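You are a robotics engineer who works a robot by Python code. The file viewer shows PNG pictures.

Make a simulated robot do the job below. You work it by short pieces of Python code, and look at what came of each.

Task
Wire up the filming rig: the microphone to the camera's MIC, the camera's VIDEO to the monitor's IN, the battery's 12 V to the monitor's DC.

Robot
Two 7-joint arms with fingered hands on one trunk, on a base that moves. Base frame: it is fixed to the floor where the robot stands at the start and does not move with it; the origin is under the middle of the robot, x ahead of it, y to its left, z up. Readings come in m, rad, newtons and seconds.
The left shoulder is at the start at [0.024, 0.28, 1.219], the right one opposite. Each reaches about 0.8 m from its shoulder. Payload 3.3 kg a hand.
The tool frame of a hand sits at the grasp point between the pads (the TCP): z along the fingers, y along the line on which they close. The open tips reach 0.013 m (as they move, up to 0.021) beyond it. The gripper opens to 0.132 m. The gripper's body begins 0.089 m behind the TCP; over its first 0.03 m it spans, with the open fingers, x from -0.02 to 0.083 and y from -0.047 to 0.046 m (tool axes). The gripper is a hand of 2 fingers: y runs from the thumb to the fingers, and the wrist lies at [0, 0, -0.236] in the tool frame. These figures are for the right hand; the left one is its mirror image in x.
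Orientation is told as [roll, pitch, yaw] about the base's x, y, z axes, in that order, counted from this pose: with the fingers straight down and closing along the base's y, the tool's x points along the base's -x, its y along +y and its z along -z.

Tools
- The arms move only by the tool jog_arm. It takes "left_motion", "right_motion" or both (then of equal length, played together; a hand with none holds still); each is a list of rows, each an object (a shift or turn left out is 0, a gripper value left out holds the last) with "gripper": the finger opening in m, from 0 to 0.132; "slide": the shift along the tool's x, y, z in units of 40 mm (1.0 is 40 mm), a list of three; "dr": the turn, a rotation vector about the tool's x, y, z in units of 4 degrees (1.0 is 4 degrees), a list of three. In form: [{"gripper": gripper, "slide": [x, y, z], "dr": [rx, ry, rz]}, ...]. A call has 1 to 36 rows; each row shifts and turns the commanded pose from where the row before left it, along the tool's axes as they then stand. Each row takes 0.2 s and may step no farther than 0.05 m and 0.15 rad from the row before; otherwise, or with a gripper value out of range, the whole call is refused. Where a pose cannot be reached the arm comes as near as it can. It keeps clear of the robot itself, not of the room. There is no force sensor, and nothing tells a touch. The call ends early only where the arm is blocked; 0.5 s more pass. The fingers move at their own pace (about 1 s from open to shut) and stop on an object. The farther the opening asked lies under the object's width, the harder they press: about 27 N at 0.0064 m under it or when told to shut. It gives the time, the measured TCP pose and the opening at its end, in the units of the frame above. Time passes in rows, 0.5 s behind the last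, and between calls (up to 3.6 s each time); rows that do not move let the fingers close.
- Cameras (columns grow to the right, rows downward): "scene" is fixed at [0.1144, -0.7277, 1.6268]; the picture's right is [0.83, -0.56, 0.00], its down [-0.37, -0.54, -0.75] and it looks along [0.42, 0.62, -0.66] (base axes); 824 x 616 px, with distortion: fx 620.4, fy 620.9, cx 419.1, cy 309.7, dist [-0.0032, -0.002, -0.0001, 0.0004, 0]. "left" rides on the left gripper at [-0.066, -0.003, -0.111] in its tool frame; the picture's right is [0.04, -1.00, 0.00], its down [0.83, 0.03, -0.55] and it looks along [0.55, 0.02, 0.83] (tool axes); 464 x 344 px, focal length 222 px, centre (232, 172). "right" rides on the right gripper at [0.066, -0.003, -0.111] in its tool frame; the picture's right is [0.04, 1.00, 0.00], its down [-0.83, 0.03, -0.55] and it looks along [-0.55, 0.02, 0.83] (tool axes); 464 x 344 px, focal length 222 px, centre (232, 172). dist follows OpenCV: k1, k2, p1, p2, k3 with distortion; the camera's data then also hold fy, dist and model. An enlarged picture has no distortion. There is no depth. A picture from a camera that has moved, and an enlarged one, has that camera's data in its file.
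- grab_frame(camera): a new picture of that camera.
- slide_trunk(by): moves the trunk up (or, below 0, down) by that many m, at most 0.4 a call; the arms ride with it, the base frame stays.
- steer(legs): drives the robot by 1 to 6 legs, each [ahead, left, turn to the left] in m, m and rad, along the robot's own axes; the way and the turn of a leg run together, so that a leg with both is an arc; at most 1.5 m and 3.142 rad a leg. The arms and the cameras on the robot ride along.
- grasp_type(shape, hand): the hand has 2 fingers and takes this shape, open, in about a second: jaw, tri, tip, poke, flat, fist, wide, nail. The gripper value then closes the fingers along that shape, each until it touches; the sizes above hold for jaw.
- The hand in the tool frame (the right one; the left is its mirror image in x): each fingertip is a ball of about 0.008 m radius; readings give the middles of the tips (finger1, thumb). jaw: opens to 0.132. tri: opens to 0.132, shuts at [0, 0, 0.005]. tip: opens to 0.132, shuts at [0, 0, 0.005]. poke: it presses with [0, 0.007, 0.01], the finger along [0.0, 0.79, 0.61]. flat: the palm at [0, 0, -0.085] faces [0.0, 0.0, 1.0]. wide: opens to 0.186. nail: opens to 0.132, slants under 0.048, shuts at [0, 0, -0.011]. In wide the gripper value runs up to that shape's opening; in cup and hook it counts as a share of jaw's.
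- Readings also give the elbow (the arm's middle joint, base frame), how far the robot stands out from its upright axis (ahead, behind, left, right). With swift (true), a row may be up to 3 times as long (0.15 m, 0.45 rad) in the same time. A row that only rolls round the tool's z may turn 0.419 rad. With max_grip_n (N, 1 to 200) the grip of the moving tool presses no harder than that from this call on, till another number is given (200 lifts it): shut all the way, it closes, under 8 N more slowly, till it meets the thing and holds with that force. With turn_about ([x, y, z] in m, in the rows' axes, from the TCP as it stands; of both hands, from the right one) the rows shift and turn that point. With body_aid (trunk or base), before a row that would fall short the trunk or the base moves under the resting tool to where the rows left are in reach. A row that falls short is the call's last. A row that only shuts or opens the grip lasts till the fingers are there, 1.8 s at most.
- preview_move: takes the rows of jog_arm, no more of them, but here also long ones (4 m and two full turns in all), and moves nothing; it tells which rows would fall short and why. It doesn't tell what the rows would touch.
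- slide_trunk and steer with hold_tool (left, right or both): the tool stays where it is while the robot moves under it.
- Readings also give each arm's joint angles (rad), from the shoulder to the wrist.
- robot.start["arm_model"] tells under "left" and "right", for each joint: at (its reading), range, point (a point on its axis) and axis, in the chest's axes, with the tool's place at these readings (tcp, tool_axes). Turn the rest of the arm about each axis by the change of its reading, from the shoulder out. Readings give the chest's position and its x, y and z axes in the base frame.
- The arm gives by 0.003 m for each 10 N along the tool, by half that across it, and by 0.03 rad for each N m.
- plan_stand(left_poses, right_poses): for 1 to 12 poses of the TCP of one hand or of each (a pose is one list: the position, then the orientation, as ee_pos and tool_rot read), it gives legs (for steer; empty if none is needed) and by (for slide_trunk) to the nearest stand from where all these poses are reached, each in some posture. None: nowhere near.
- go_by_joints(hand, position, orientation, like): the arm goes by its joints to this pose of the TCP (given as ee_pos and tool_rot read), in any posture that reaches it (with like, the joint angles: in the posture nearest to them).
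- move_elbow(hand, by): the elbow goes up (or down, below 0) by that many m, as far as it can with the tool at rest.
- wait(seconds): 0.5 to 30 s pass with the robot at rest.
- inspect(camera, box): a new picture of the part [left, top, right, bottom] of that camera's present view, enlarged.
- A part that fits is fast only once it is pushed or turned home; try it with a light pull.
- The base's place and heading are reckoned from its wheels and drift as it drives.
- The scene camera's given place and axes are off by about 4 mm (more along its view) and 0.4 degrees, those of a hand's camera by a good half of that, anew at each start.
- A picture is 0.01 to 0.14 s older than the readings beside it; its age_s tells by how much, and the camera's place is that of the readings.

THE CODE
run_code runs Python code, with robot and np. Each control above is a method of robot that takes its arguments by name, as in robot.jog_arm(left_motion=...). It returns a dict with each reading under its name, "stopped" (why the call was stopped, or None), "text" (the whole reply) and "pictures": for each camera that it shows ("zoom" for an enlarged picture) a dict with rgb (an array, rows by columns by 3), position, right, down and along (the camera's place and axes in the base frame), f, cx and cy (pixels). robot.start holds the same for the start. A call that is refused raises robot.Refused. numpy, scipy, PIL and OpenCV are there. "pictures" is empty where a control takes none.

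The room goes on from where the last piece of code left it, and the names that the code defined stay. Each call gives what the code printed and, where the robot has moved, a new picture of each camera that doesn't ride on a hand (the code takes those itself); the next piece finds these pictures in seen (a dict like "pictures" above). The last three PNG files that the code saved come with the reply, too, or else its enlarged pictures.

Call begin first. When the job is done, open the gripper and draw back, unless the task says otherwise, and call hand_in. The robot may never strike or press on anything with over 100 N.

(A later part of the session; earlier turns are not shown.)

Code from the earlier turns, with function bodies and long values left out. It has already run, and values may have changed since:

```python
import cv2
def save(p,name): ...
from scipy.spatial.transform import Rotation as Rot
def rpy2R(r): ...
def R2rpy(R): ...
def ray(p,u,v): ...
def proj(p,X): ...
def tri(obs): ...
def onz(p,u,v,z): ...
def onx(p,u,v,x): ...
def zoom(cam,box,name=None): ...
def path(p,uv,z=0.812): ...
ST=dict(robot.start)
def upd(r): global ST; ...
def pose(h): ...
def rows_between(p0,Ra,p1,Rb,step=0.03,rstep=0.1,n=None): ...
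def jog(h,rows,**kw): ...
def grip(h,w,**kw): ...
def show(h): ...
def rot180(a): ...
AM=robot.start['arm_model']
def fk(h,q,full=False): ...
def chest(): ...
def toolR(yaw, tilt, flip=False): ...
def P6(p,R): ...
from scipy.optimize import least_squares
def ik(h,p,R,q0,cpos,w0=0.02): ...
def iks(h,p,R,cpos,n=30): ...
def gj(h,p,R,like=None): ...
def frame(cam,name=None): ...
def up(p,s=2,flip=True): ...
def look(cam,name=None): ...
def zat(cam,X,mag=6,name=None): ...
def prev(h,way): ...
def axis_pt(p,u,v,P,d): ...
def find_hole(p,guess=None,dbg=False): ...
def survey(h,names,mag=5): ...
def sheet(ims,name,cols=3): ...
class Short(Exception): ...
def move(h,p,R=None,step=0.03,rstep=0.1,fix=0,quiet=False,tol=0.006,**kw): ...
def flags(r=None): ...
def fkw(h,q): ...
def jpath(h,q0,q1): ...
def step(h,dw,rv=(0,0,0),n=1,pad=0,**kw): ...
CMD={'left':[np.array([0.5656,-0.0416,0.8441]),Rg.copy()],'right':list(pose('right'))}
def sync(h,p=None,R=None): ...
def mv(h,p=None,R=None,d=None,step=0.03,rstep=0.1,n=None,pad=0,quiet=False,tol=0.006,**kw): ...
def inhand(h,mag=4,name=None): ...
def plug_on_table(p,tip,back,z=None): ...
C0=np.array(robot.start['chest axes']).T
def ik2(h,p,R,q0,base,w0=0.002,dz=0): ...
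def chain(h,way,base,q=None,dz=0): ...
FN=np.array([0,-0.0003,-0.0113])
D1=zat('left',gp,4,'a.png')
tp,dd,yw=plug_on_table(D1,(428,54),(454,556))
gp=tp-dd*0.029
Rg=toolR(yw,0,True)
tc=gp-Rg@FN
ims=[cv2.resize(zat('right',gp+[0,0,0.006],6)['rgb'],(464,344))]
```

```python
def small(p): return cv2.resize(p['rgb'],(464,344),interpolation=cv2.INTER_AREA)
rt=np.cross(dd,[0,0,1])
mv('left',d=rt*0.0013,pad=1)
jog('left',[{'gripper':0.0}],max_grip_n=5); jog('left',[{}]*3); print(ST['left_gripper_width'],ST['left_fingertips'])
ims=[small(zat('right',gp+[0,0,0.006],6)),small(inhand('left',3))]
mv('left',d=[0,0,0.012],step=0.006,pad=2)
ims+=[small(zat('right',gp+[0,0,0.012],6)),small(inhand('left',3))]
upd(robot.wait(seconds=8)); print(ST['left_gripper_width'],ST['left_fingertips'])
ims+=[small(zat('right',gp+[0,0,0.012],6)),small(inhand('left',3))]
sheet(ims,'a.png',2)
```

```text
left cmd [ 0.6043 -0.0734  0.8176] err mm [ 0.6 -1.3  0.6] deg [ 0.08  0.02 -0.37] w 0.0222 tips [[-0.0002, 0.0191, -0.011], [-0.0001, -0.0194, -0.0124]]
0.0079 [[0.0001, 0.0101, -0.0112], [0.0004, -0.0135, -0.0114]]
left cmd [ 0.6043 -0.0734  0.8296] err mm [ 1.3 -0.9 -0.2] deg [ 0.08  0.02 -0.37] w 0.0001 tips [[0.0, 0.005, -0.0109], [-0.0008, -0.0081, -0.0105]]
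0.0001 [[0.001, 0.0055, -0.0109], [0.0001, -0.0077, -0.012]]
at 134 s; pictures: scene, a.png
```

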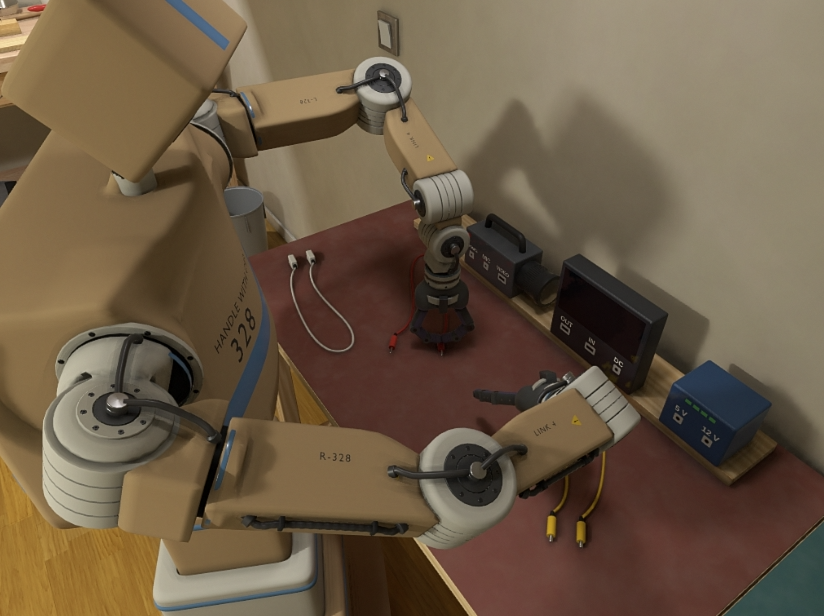

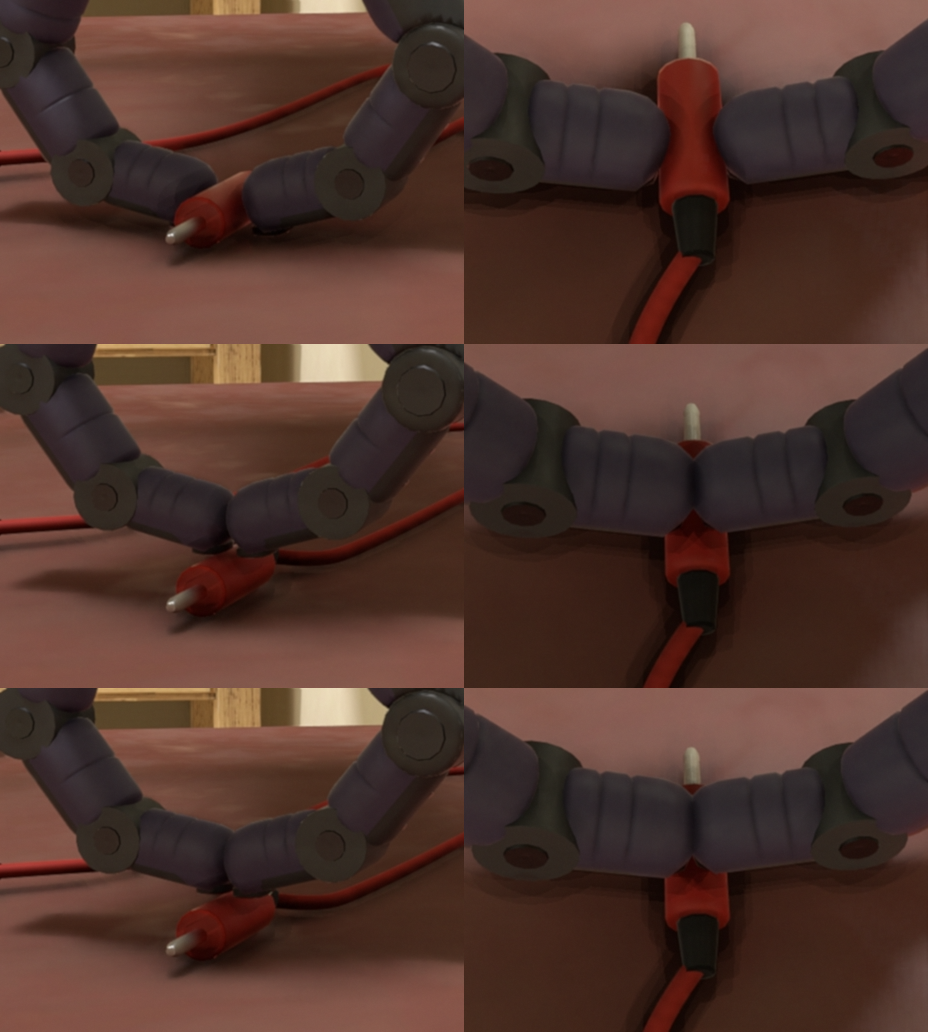

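```python
jog('left',[{'gripper':0.022}],max_grip_n=15); jog('left',[{}]*2)
mv('left',d=[0,0,-0.0125],step=0.004,pad=2)
ims=[small(zat('right',gp+[0,0,0.004],6))]
jog('left',[{'gripper':0.0}],max_grip_n=15); print(ST['left_gripper_width'],ST['left_fingertips'])
def crop(p,k=2):
    a=p['rgb'];H,W=a.shape[:2]; return cv2.resize(a[int(H/2-H/2/k):int(H/2+H/2/k),int(W/2-W/2/k):int(W/2+W/2/k)],(464,344),interpolation=cv2.INTER_CUBIC)
ims=[crop(zat('right',gp+[0,0,0.004],6))]
for i in range(5):
    mv('left',d=[0,0,0.002])
    ims.append(crop(zat('right',gp+[0,0,0.004],6)))
sheet(ims,'a.png',2)
inhand('left',3,'b.png');
```

```text
left cmd [ 0.6043 -0.0734  0.8171] err mm [ 1.4 -0.6 -0.2] deg [ 0.08  0.02 -0.37] w 0.02 tips [[0.0, 0.0192, -0.0118], [0.0, -0.0202, -0.0123]]
0.0088 [[0.0002, 0.0105, -0.0124], [-0.0001, -0.0122, -0.0124]]
left cmd [ 0.6043 -0.0734  0.8191] err mm [ 1.2 -0.4 -0.4] deg [-0.14 -0.12 -0.48] w 0.0068 tips [[0.0002, 0.0105, -0.0124], [0.0002, -0.0123, -0.0124]]
left cmd [ 0.6043 -0.0734  0.8211] err mm [ 1.5 -0.3 -0.3] deg [-0.14 -0.12 -0.48] w 0.0067 tips [[0.0002, 0.0105, -0.0124], [0.0, -0.0105, -0.0121]]
left cmd [ 0.6043 -0.0734  0.8231] err mm [ 0.8 -0.2 -0.9] deg [-0.14 -0.12 -0.48] w 0.0067 tips [[-0.0002, 0.01, -0.0107], [0.0, -0.0105, -0.0121]]
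left cmd [ 0.6043 -0.0734  0.8251] err mm [ 1.  -1.2  0.8] deg [-0.06 -0.1  -0.42] w 0.0067 tips [[-0.0002, 0.01, -0.0107], [0.0, -0.0105, -0.0121]]
left cmd [ 0.6043 -0.0734  0.8271] err mm [ 0.9  0.2 -0.6] deg [ 0.    0.   -0.42] w 0.0067 tips [[-0.0002, 0.01, -0.0107], [0.0, -0.0105, -0.0121]]
at 140 s; pictures: scene, a.png, b.png
```

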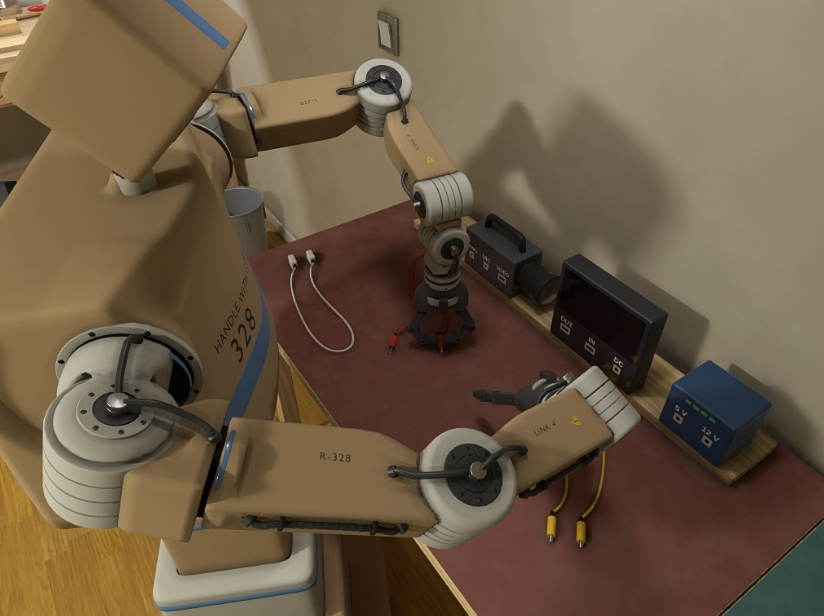

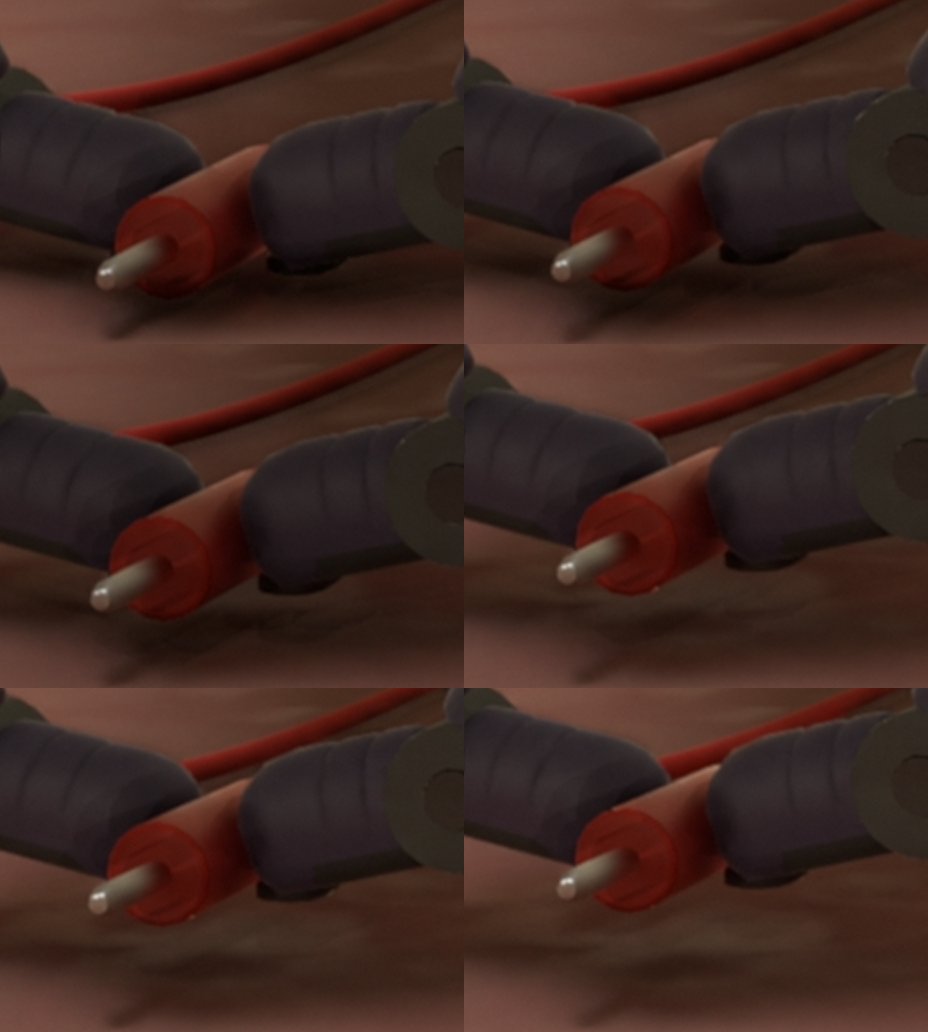

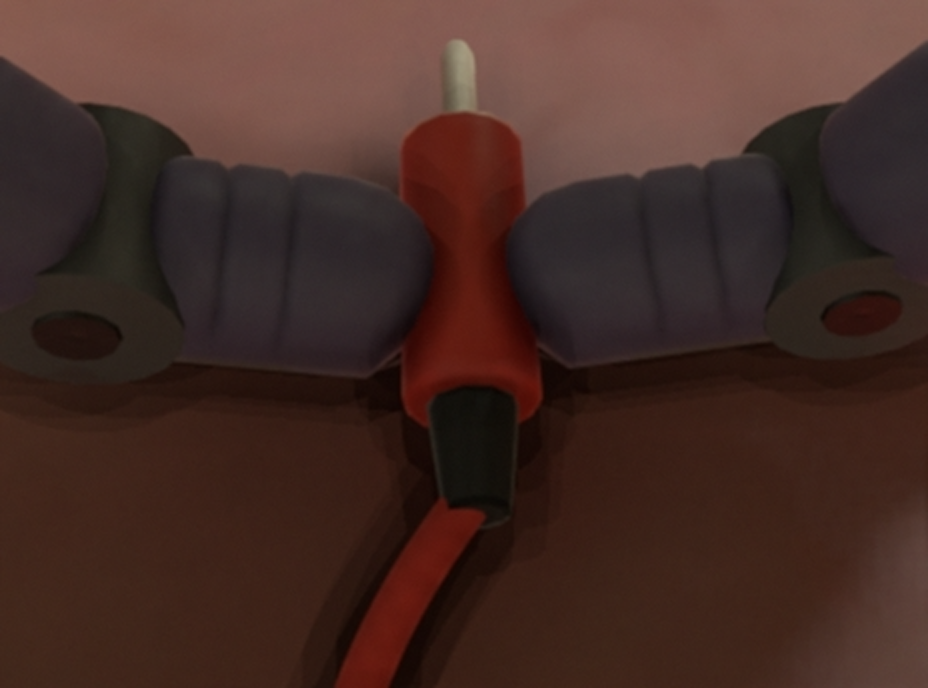

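```python
ims=[crop(zat('right',gp+[0,0,0.006],6)),small(inhand('left',4))]
for i in range(2):
    upd(robot.wait(seconds=10)); print(ST['left_gripper_width'],ST['left_fingertips'])
    ims+=[crop(zat('right',gp+[0,0,0.006],6)),small(inhand('left',4))]
sheet(ims,'a.png',2)
```

```text
0.0067 [[-0.0002, 0.01, -0.0107], [0.0, -0.0105, -0.0121]]
0.0067 [[-0.0002, 0.01, -0.0107], [0.0, -0.0105, -0.0121]]
at 160 s; pictures: scene, a.png
```

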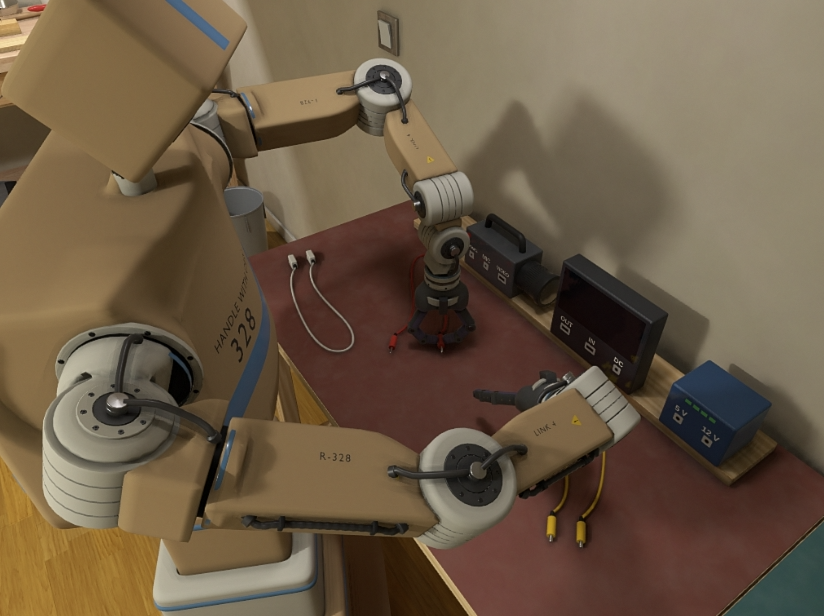

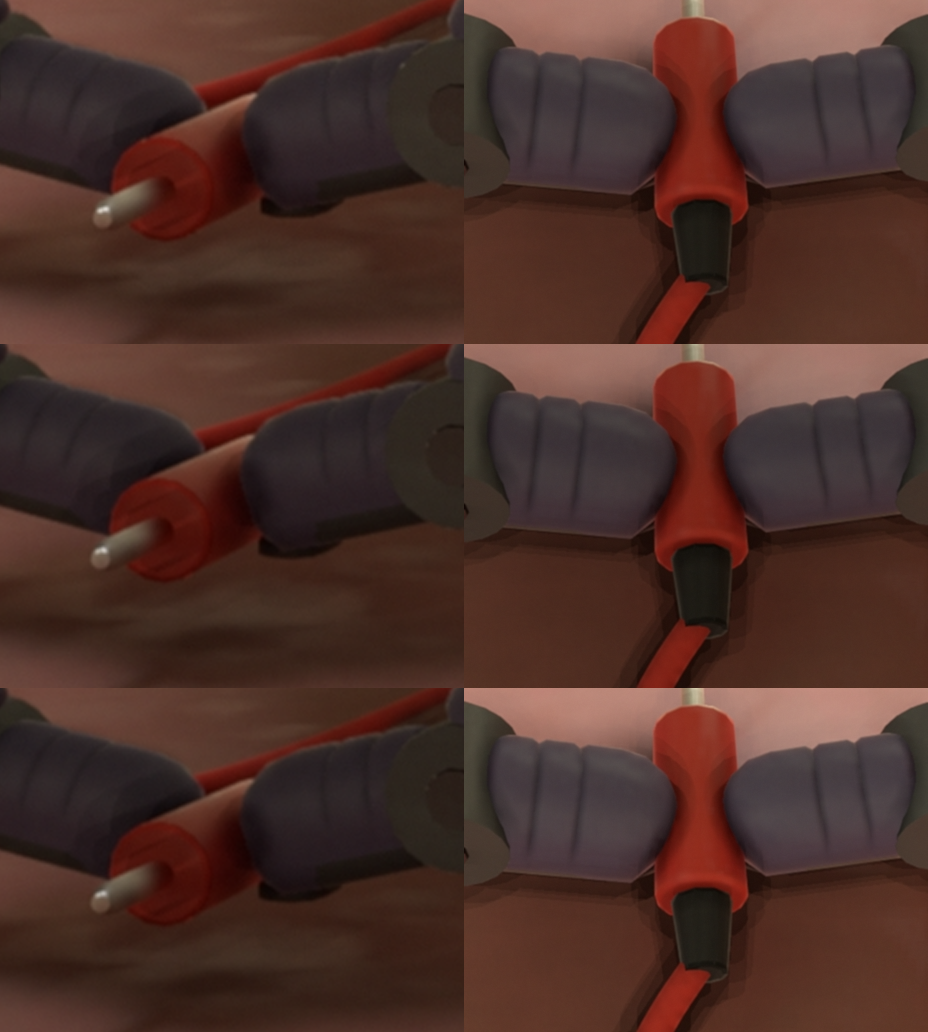

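```python
def inhand(h,mag=3,name=None,v=165):
    W,H=464,344; w,hh=W/mag,H/mag; u=232
    z=up(zoom(h,[u-w/2,v-hh/2,u+w/2,v+hh/2]))
    if name: save(z,name)
    return z
mv('left',d=[0,0,0.035],step=0.008)
mv('left',[0.62,0.0,0.866],toolR(-25,0,True),step=0.012,rstep=0.08,pad=1); show('left')
E1=zat('right',CMD['left'][0]+[0.003,0,0.004],6,'a.png')
E2=inhand('left',3,'b.png',v=175)
```

```text
left cmd [ 0.6043 -0.0734  0.8621] err mm [-0.1 -0.7 -0.2] deg [-0.16 -0.04 -0.42] w 0.0067 tips [[0.0002, 0.0102, -0.0121], [0.0, -0.0105, -0.0121]]
left cmd [0.62  0.    0.866] err mm [-0.3  0.5  0.1] deg [ 0.1   0.08 -0.13] w 0.0053 tips [[0.0008, 0.0113, -0.0105], [0.0, -0.011, -0.0131]]
left [0.6197 0.0005 0.8661] [ -0.1  -0.1 154.9] w 0.0053 q [1.676, 0.641, -1.913, 1.855, -1.272, -0.016, 1.21]
at 166 s; pictures: scene, a.png, b.png
```

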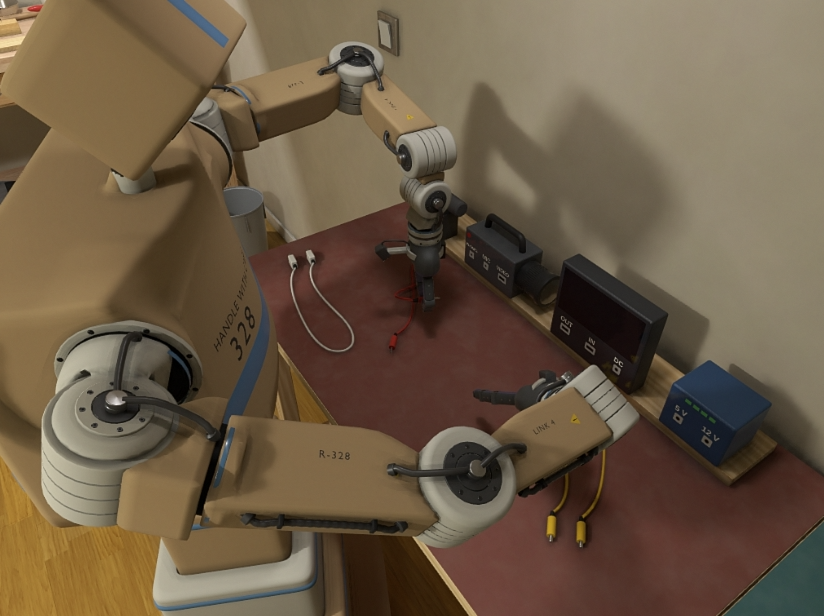

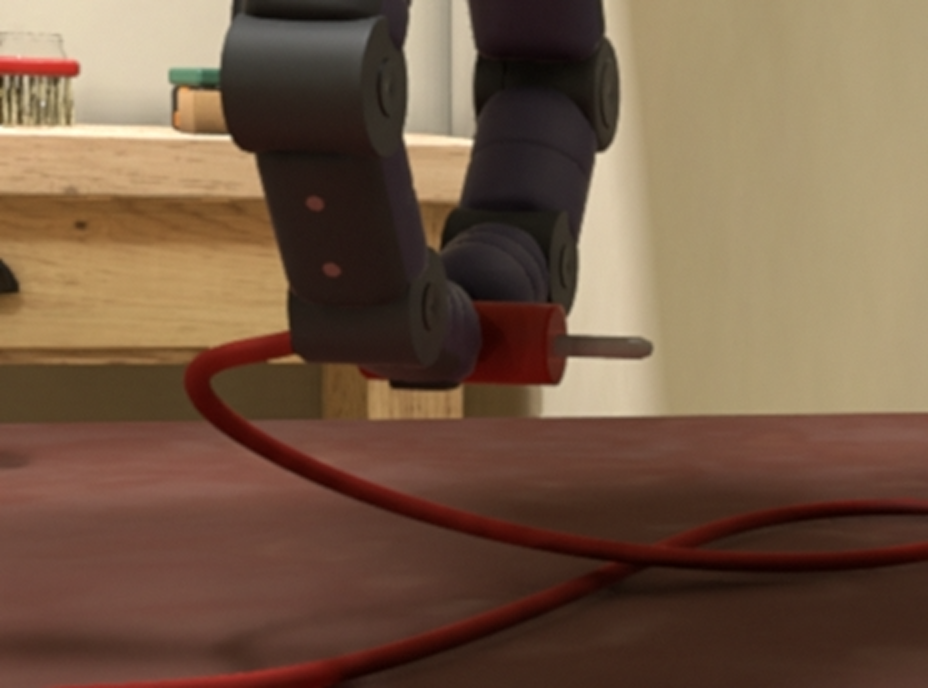

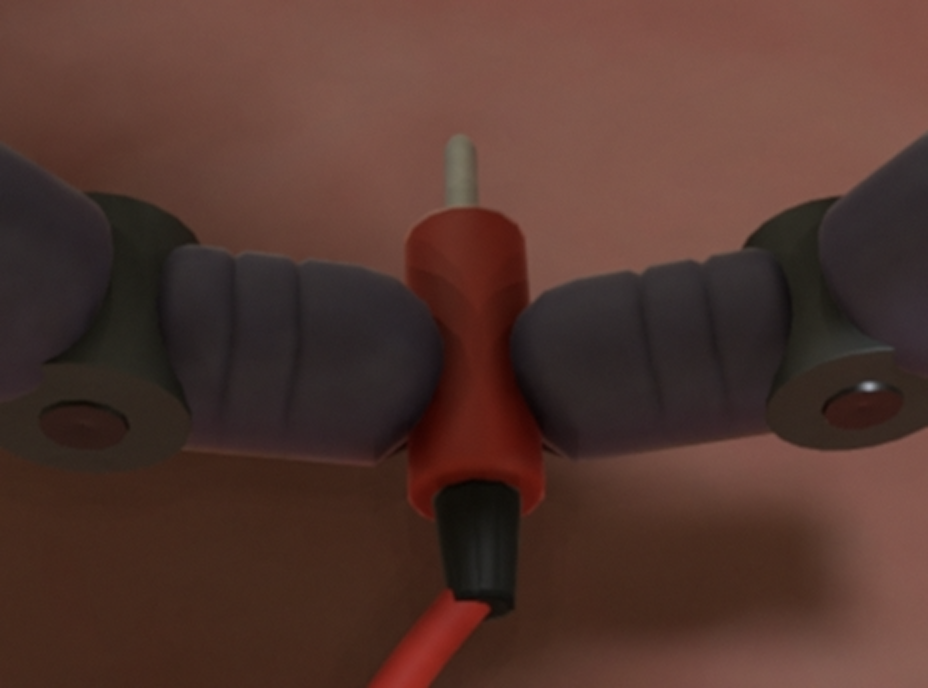

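```python
def plane(p,a,b):
    n=np.cross(ray(p,*a)[1],ray(p,*b)[1]); return n/np.linalg.norm(n)
def axis2(p1,a1,b1,p2,a2,b2,hint):
    d=np.cross(plane(p1,a1,b1),plane(p2,a2,b2)); d/=np.linalg.norm(d)
    if d@hint<0:d=-d
    print('axis yaw %.1f pitch(up+) %.1f'%(np.degrees(np.arctan2(d[1],d[0])),np.degrees(np.arcsin(d[2])))); return d
d=axis2(E1,(648,347.5),(556,345),E2,(460,140),(478,600),[1,0,0])
d=axis2(E1,(556,385),(368,379),E2,(466,240),(477,490),[1,0,0])
T,e=tri([(E1,652,347.5),(E2,460,137)]); print(T,e, 'in tool',CMD['left'][1].T@(T-CMD['left'][0]))
# mount of the hand cameras, averaged
def campose(p): return np.array(p['position']),np.array([p['right'],p['down'],p['along']]).T
mv('left',[0.65,0.12,0.87],toolR(0,0,True),step=0.015,quiet=True)
mv('left',[0.715,0.207,0.870],step=0.012,pad=1); show('left')
F1=look('left','a.png')
F2=zat('right',[0.76,0.207,0.875],6,'b.png')
```

```text
axis yaw -25.5 pitch(up+) 0.5
axis yaw -25.3 pitch(up+) 0.3
[ 0.6483 -0.0147  0.8718] [0.0015610199925558603, 0.0015610199925557406] in tool [ 0.0319  0.0013 -0.0058]
left cmd [0.715 0.207 0.87 ] err mm [ 0.  -0.8  0.1] deg [ 0.06 -0.17 -0.26] w 0.0053 tips [[0.0003, 0.0094, -0.0107], [-0.0007, -0.0105, -0.0115]]
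left [0.715  0.2062 0.8701] [ -0.1   0.2 179.7] w 0.0053 q [1.78, 1.119, -2.056, 1.543, -1.255, 0.087, 0.859]
at 172 s; pictures: scene, a.png, b.png
```

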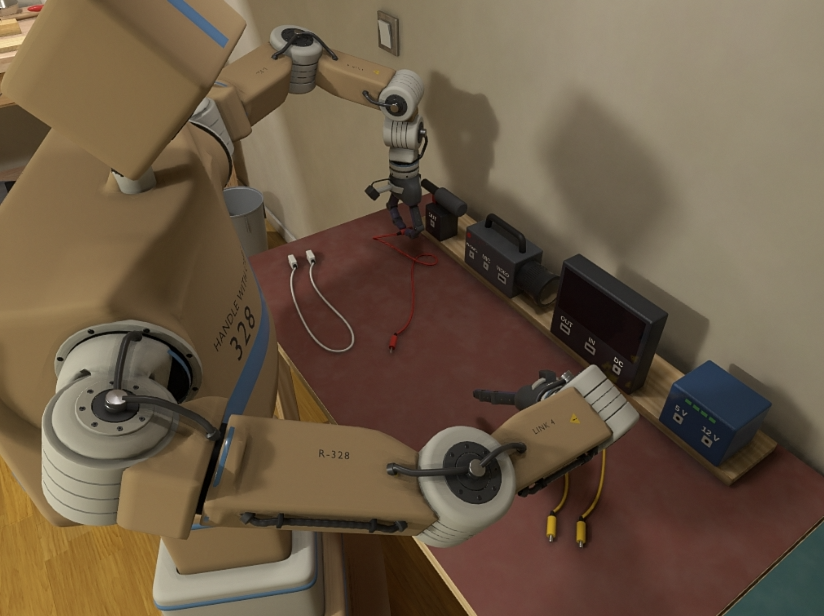

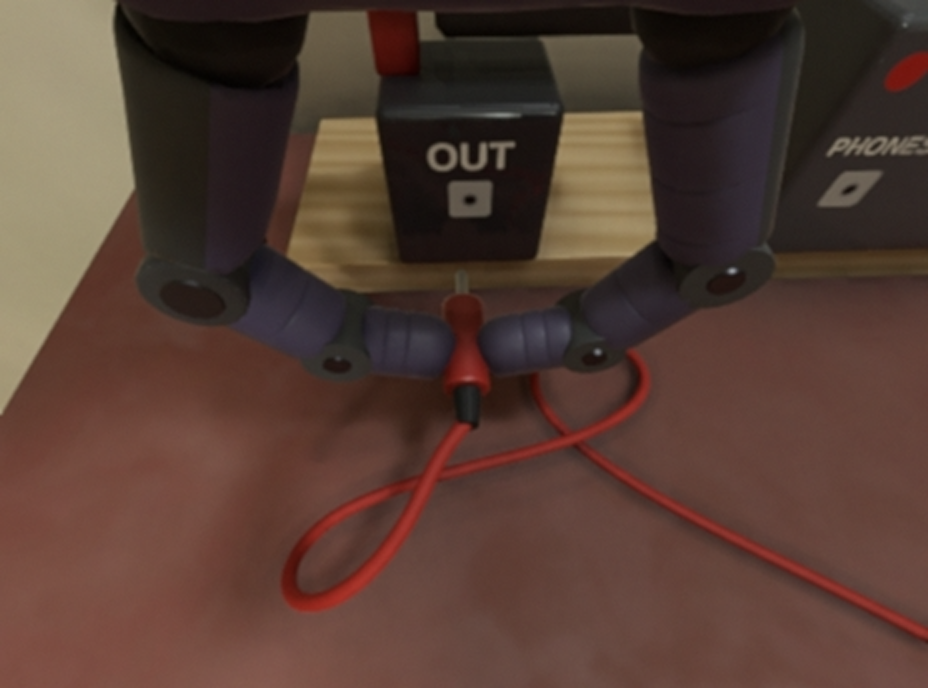

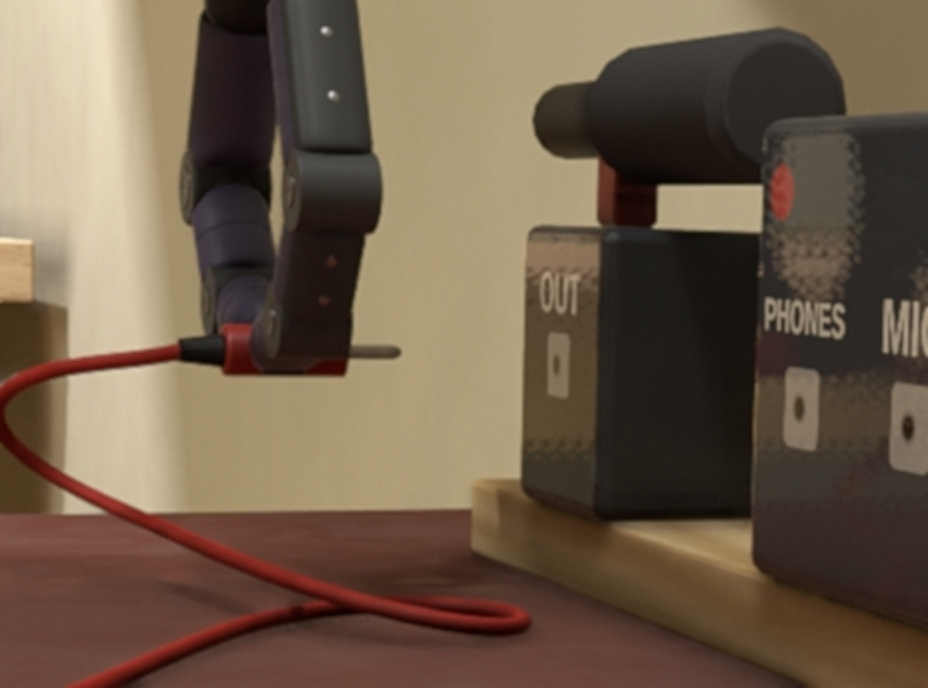

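```python
def rel(pL,tL,hL,pR,tR,hR):
    T,e1=tri([(pL,*tL),(pR,*tR)]); Hh,e2=tri([(pL,*hL),(pR,*hR)])
    print('tip',T,'hole',Hh,'hole-tip mm',((Hh-T)*1000).round(2),'miss',round(e1[0]*2000,2),round(e2[0]*2000,2)); return T,Hh
T,Hh=rel(F1,(461,272),(470,199),F2,(401,352),(557,365))
a=onz(F1,400,261,0.84);b=onz(F1,537,259,0.84); print('face dir',np.degrees(np.arctan2(*(a-b)[:2])))
a=onz(F1,300,291,0.82);b=onz(F1,920,275,0.82); print('board dir',np.degrees(np.arctan2(*(a-b)[:2])))
mv('left',d=(Hh-T)-[0.012,0,0],R=toolR(-0.3,0,True),step=0.006,pad=2)
F1=zat('left',Hh-[0.008,0,0],5,'a.png'); F2=zat('right',Hh-[0.012,0,0],6); 
def crop2(p,k=2,c=None):
    a=p['rgb'];H,W=a.shape[:2]; cx,cy=(W/2,H/2) if c is None else c
    l=int(min(max(cx-W/2/k,0),W-W/k)); t=int(min(max(cy-H/2/k,0),H-H/k)); w=int(W/k);h=int(H/k)
    q=dict(p); q['rgb']=cv2.resize(a[t:t+h,l:l+w],None,fx=k,fy=k,interpolation=cv2.INTER_CUBIC); q['f']=p['f']*k; q['cx']=(p['cx']-l)*k; q['cy']=(p['cy']-t)*k
    if 'fy' in q: q['fy']=p['fy']*k
    return q
F2=crop2(F2,3); save(F2,'b.png')
```

```text
tip [0.7453 0.2057 0.8738] hole [0.7824 0.2009 0.872 ] hole-tip mm [37.07 -4.79 -1.78] miss 2.47 3.66
face dir 1.4462288274673039
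board dir 0.6545578416900348
left cmd [0.7401 0.2022 0.8682] err mm [ 1.8 -0.9 -0.3] deg [ 0.06 -0.17  0.09] w 0.0053 tips [[0.0003, 0.0094, -0.0107], [-0.0007, -0.0105, -0.0115]]
at 173 s; pictures: scene, a.png, b.png
```

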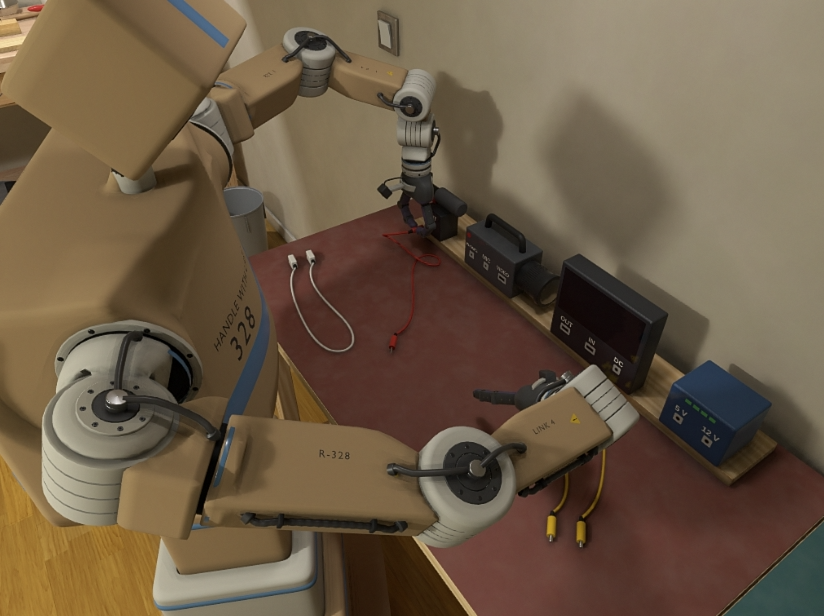

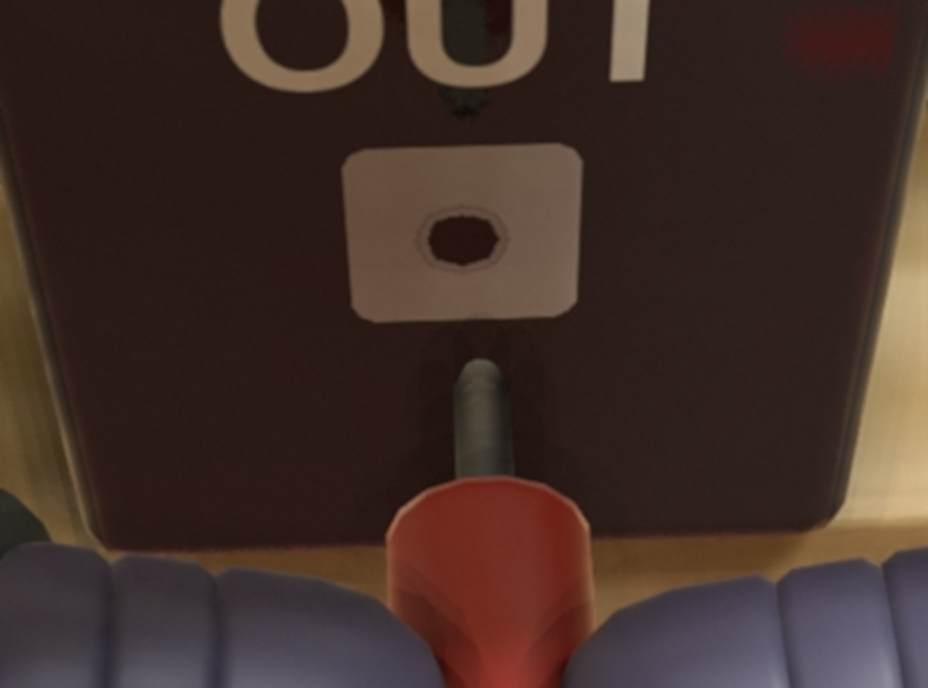

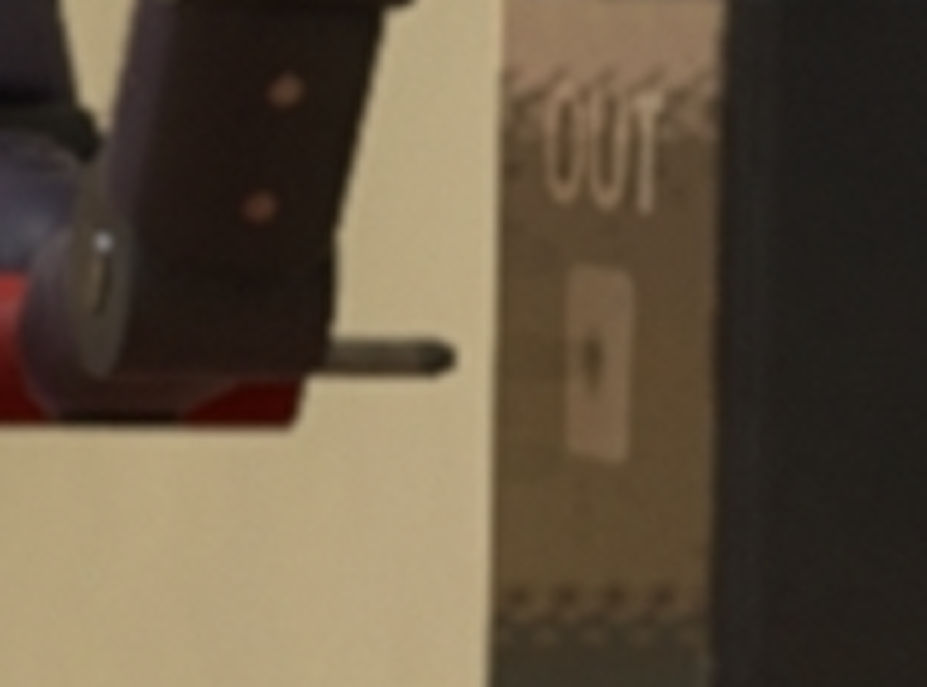

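```python
T,Hh=rel(F1,(480,370),(462.5,239),F2,(455,358),(594,362))
nrm=np.array([np.cos(np.radians(-0.8)),np.sin(np.radians(-0.8)),0])
mv('left',d=(Hh-T)-nrm*0.003,step=0.004,pad=2)
def views(X,hold='left',obs='right',k=3,mag=6):
    a=zat(hold,X,mag,'a.png'); b=crop2(zat(obs,X,6),k); save(b,'b.png'); return a,b
F1,F2=views(Hh-nrm*0.005)
```

```text
tip [0.7704 0.2002 0.8719] hole [0.7822 0.2009 0.8718] hole-tip mm [11.79  0.7  -0.11] miss 2.73 2.93
left cmd [0.7489 0.203  0.8681] err mm [ 1.4 -1.3  0.5] deg [ 0.06 -0.17  0.09] w 0.0053 tips [[0.0003, 0.0094, -0.0107], [-0.0007, -0.0105, -0.0115]]
at 174 s; pictures: scene, a.png, b.png
```

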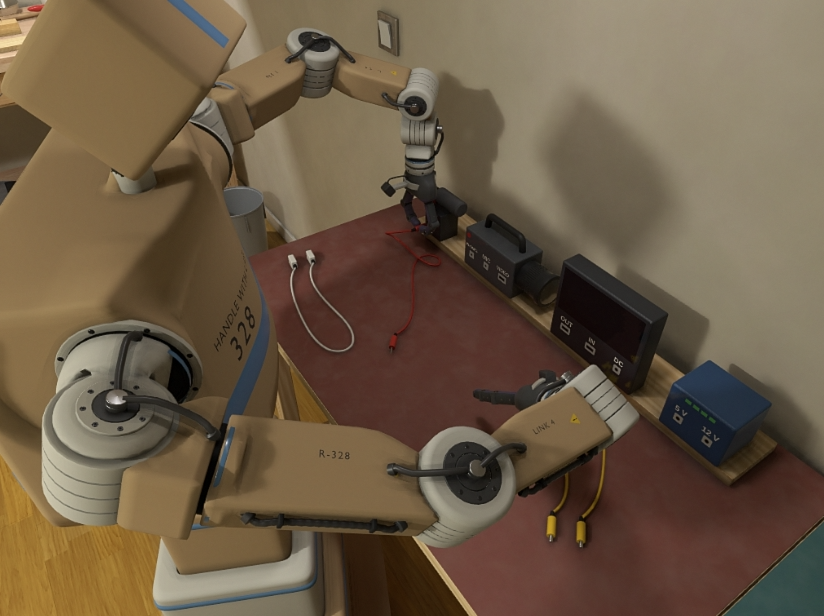

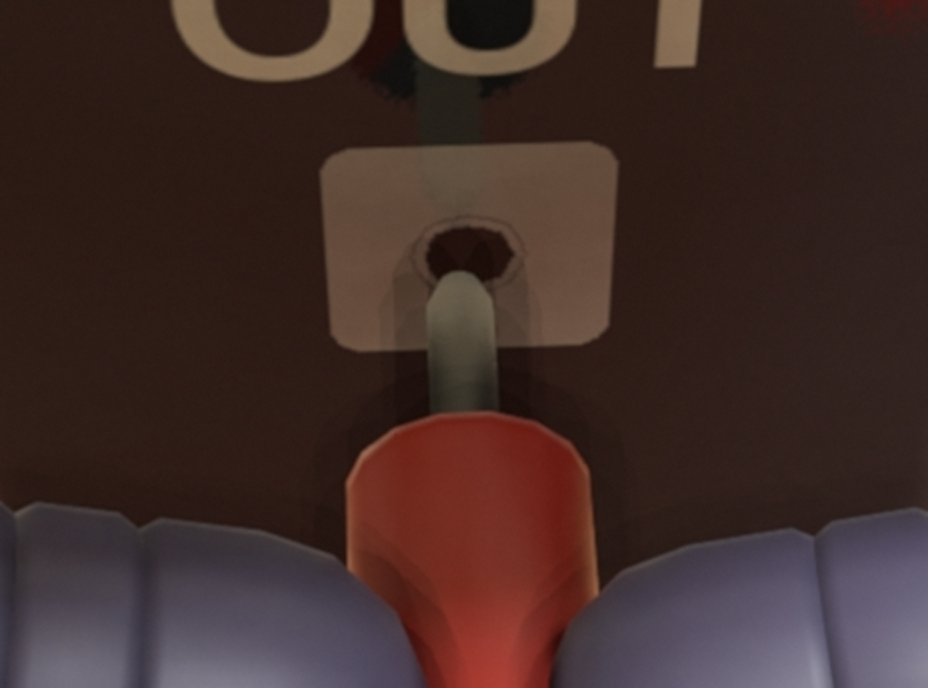

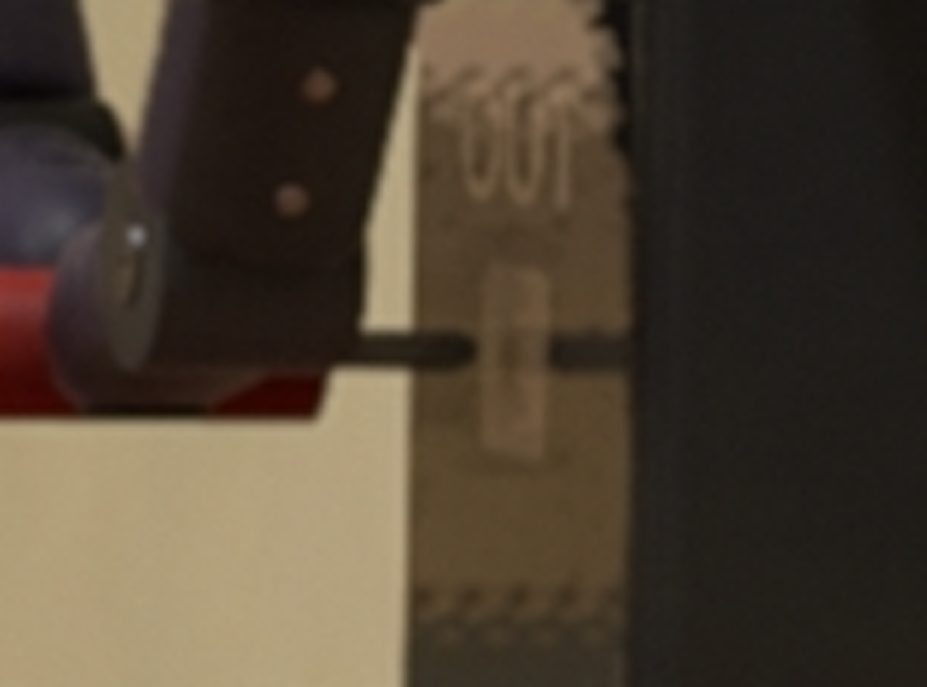

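```python
T,Hh=rel(F1,(460,281),(469,254),F2,(476,349),(509,359))
dv=Hh-T; lat=dv-nrm*(dv@nrm)
mv('left',d=lat,pad=1)
P_face=CMD['left'][0]+nrm*(dv@nrm)
ims=[]
for s in [0.0,0.003,0.006]:
    mv('left',P_face+nrm*s,step=0.002,pad=1)
    ims+=[small(zat('left',Hh-nrm*0.005,6)),small(crop2(zat('right',Hh-nrm*0.005,6),3))]
sheet(ims,'a.png',2)
```

```text
tip [0.7795 0.2013 0.8723] hole [0.782  0.2007 0.8715] hole-tip mm [ 2.57 -0.59 -0.7 ] miss 2.63 2.67
left cmd [0.7489 0.2024 0.8674] err mm [ 1.4 -0.8 -1. ] deg [ 0.06 -0.11  0.15] w 0.0053 tips [[0.0003, 0.0094, -0.0107], [-0.0007, -0.0105, -0.0115]]
left cmd [0.7514 0.2024 0.8674] err mm [ 1.4 -0.9  0.1] deg [-0.   -0.06 -0.02] w 0.0053 tips [[0.0003, 0.0094, -0.0107], [-0.0007, -0.0105, -0.0115]]
left cmd [0.7544 0.2023 0.8674] err mm [ 0.1 -0.7  1.2] deg [ 0.06 -0.06  0.21] w 0.0054 tips [[0.0003, 0.0094, -0.0107], [-0.0007, -0.0105, -0.0115]]
left cmd [0.7574 0.2023 0.8674] err mm [ 0.4 -0.9 -0. ] deg [ 0.06 -0.06  0.21] w 0.0054 tips [[0.0003, 0.0094, -0.0107], [-0.0007, -0.0105, -0.0115]]
at 177 s; pictures: scene, a.png
```

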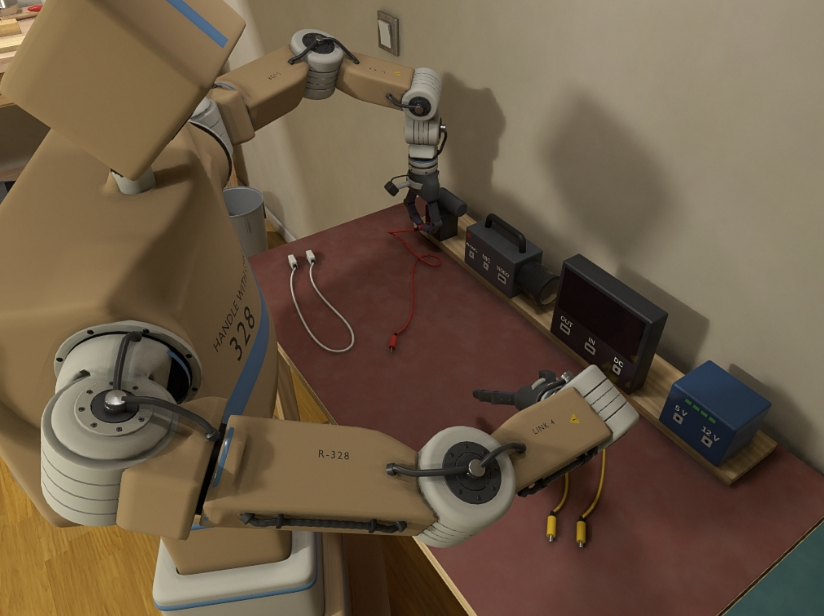

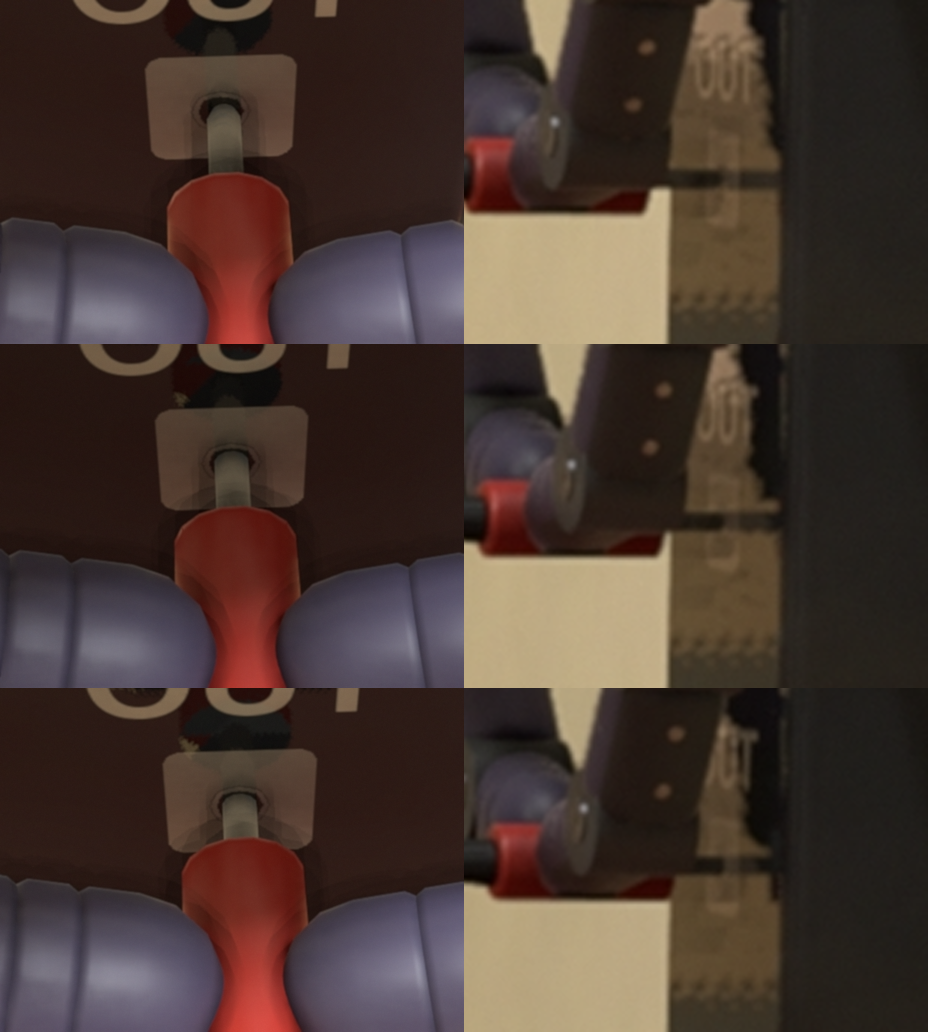

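```python
def fixbox(cam,X,mag=6):
    p=frame(cam); u,v=proj(p,X); H,W=p['rgb'].shape[:2]; w,hh=W/mag,H/mag
    l=min(max(u-w/2,0),W-w); t=min(max(v-hh/2,0),H-hh); return [l,t,l+w,t+hh]
def zb(cam,box):
    z=zoom(cam,box); return z if cam=='scene' else up(z)
bx=fixbox('right',Hh-nrm*0.012)
ims=[]
for s in [0.009,0.012,0.014]:
    mv('left',P_face+nrm*s,step=0.0015,pad=1)
    ims+=[small(inhand('left',4,v=182)),small(crop2(zb('right',bx),3))]
sheet(ims,'a.png',2)
```

```text
left cmd [0.7604 0.2022 0.8674] err mm [ 0.3 -0.4 -0.8] deg [0.   0.   0.04] w 0.0054 tips [[0.0003, 0.0094, -0.0107], [-0.0007, -0.0105, -0.0115]]
left cmd [0.7634 0.2022 0.8674] err mm [-2.2 -0.3 -1. ] deg [0.   0.   0.04] w 0.0054 tips [[0.0003, 0.0094, -0.0107], [-0.0007, -0.0105, -0.0115]]
left cmd [0.7654 0.2022 0.8674] err mm [-1.8  0.1  0.3] deg [0.12 0.11 0.04] w 0.0056 tips [[0.0003, 0.0094, -0.0107], [-0.0007, -0.0105, -0.0115]]
at 179 s; pictures: scene, a.png
```

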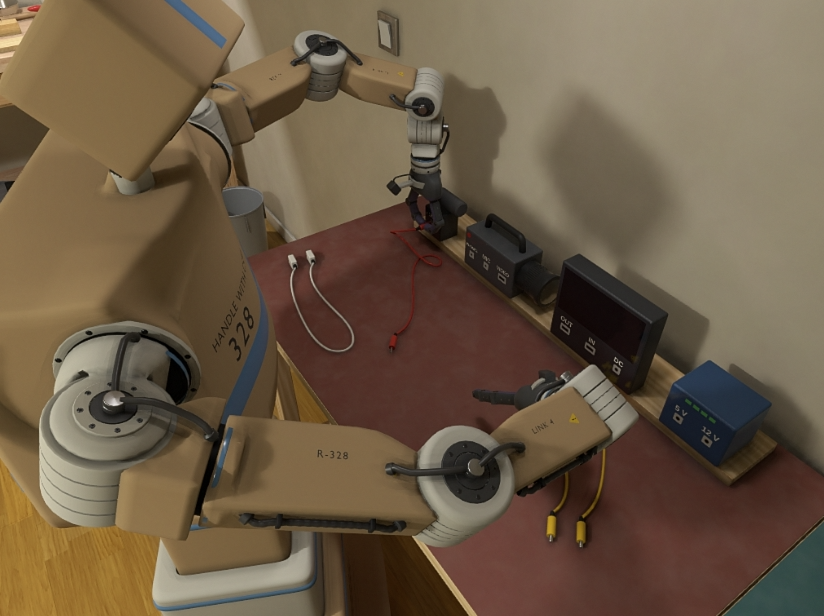

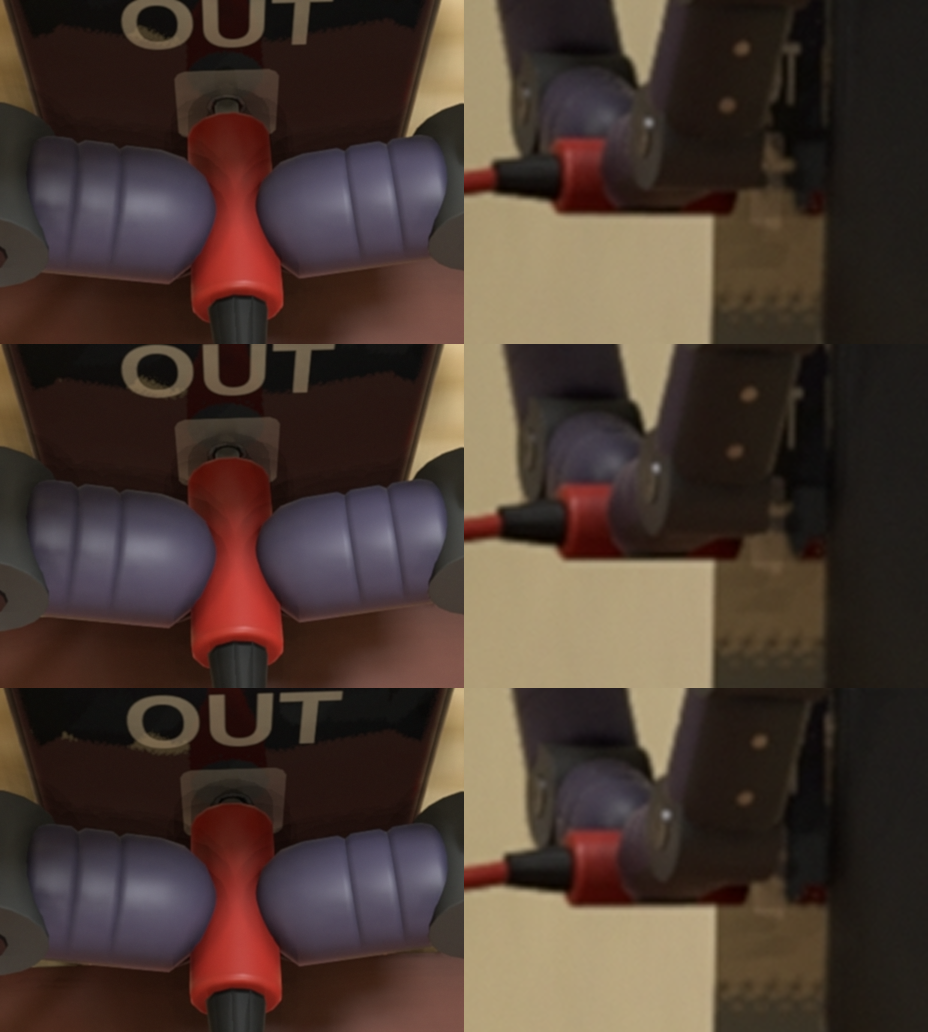

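```python
jog('left',[{'gripper':0.0},{}],max_grip_n=22)
ims=[]
for s in [0.0155,0.017,0.0185]:
    mv('left',P_face+nrm*s,step=0.0015,pad=1,tol=0.008)
    ims+=[small(inhand('left',4,v=182)),small(crop2(zb('right',bx),3))]
sheet(ims,'a.png',2)
```

```text
left cmd [0.7669 0.2022 0.8674] err mm [-3.9 -0.4  0.8] deg [0.12 0.11 0.04] w 0.0048 tips [[0.0003, 0.0094, -0.0107], [-0.0007, -0.0105, -0.0115]]
left cmd [0.7684 0.2021 0.8674] err mm [-1.4 -0.4 -0. ] deg [0.12 0.11 0.04] w 0.0048 tips [[0.0003, 0.0094, -0.0107], [-0.0007, -0.0105, -0.0115]]
left cmd [0.7699 0.2021 0.8674] err mm [-2.5  0.8 -0.3] deg [0.12 0.11 0.04] w 0.0048 tips [[0.0003, 0.0094, -0.0107], [-0.0007, -0.0105, -0.0115]]
at 182 s; pictures: scene, a.png
```

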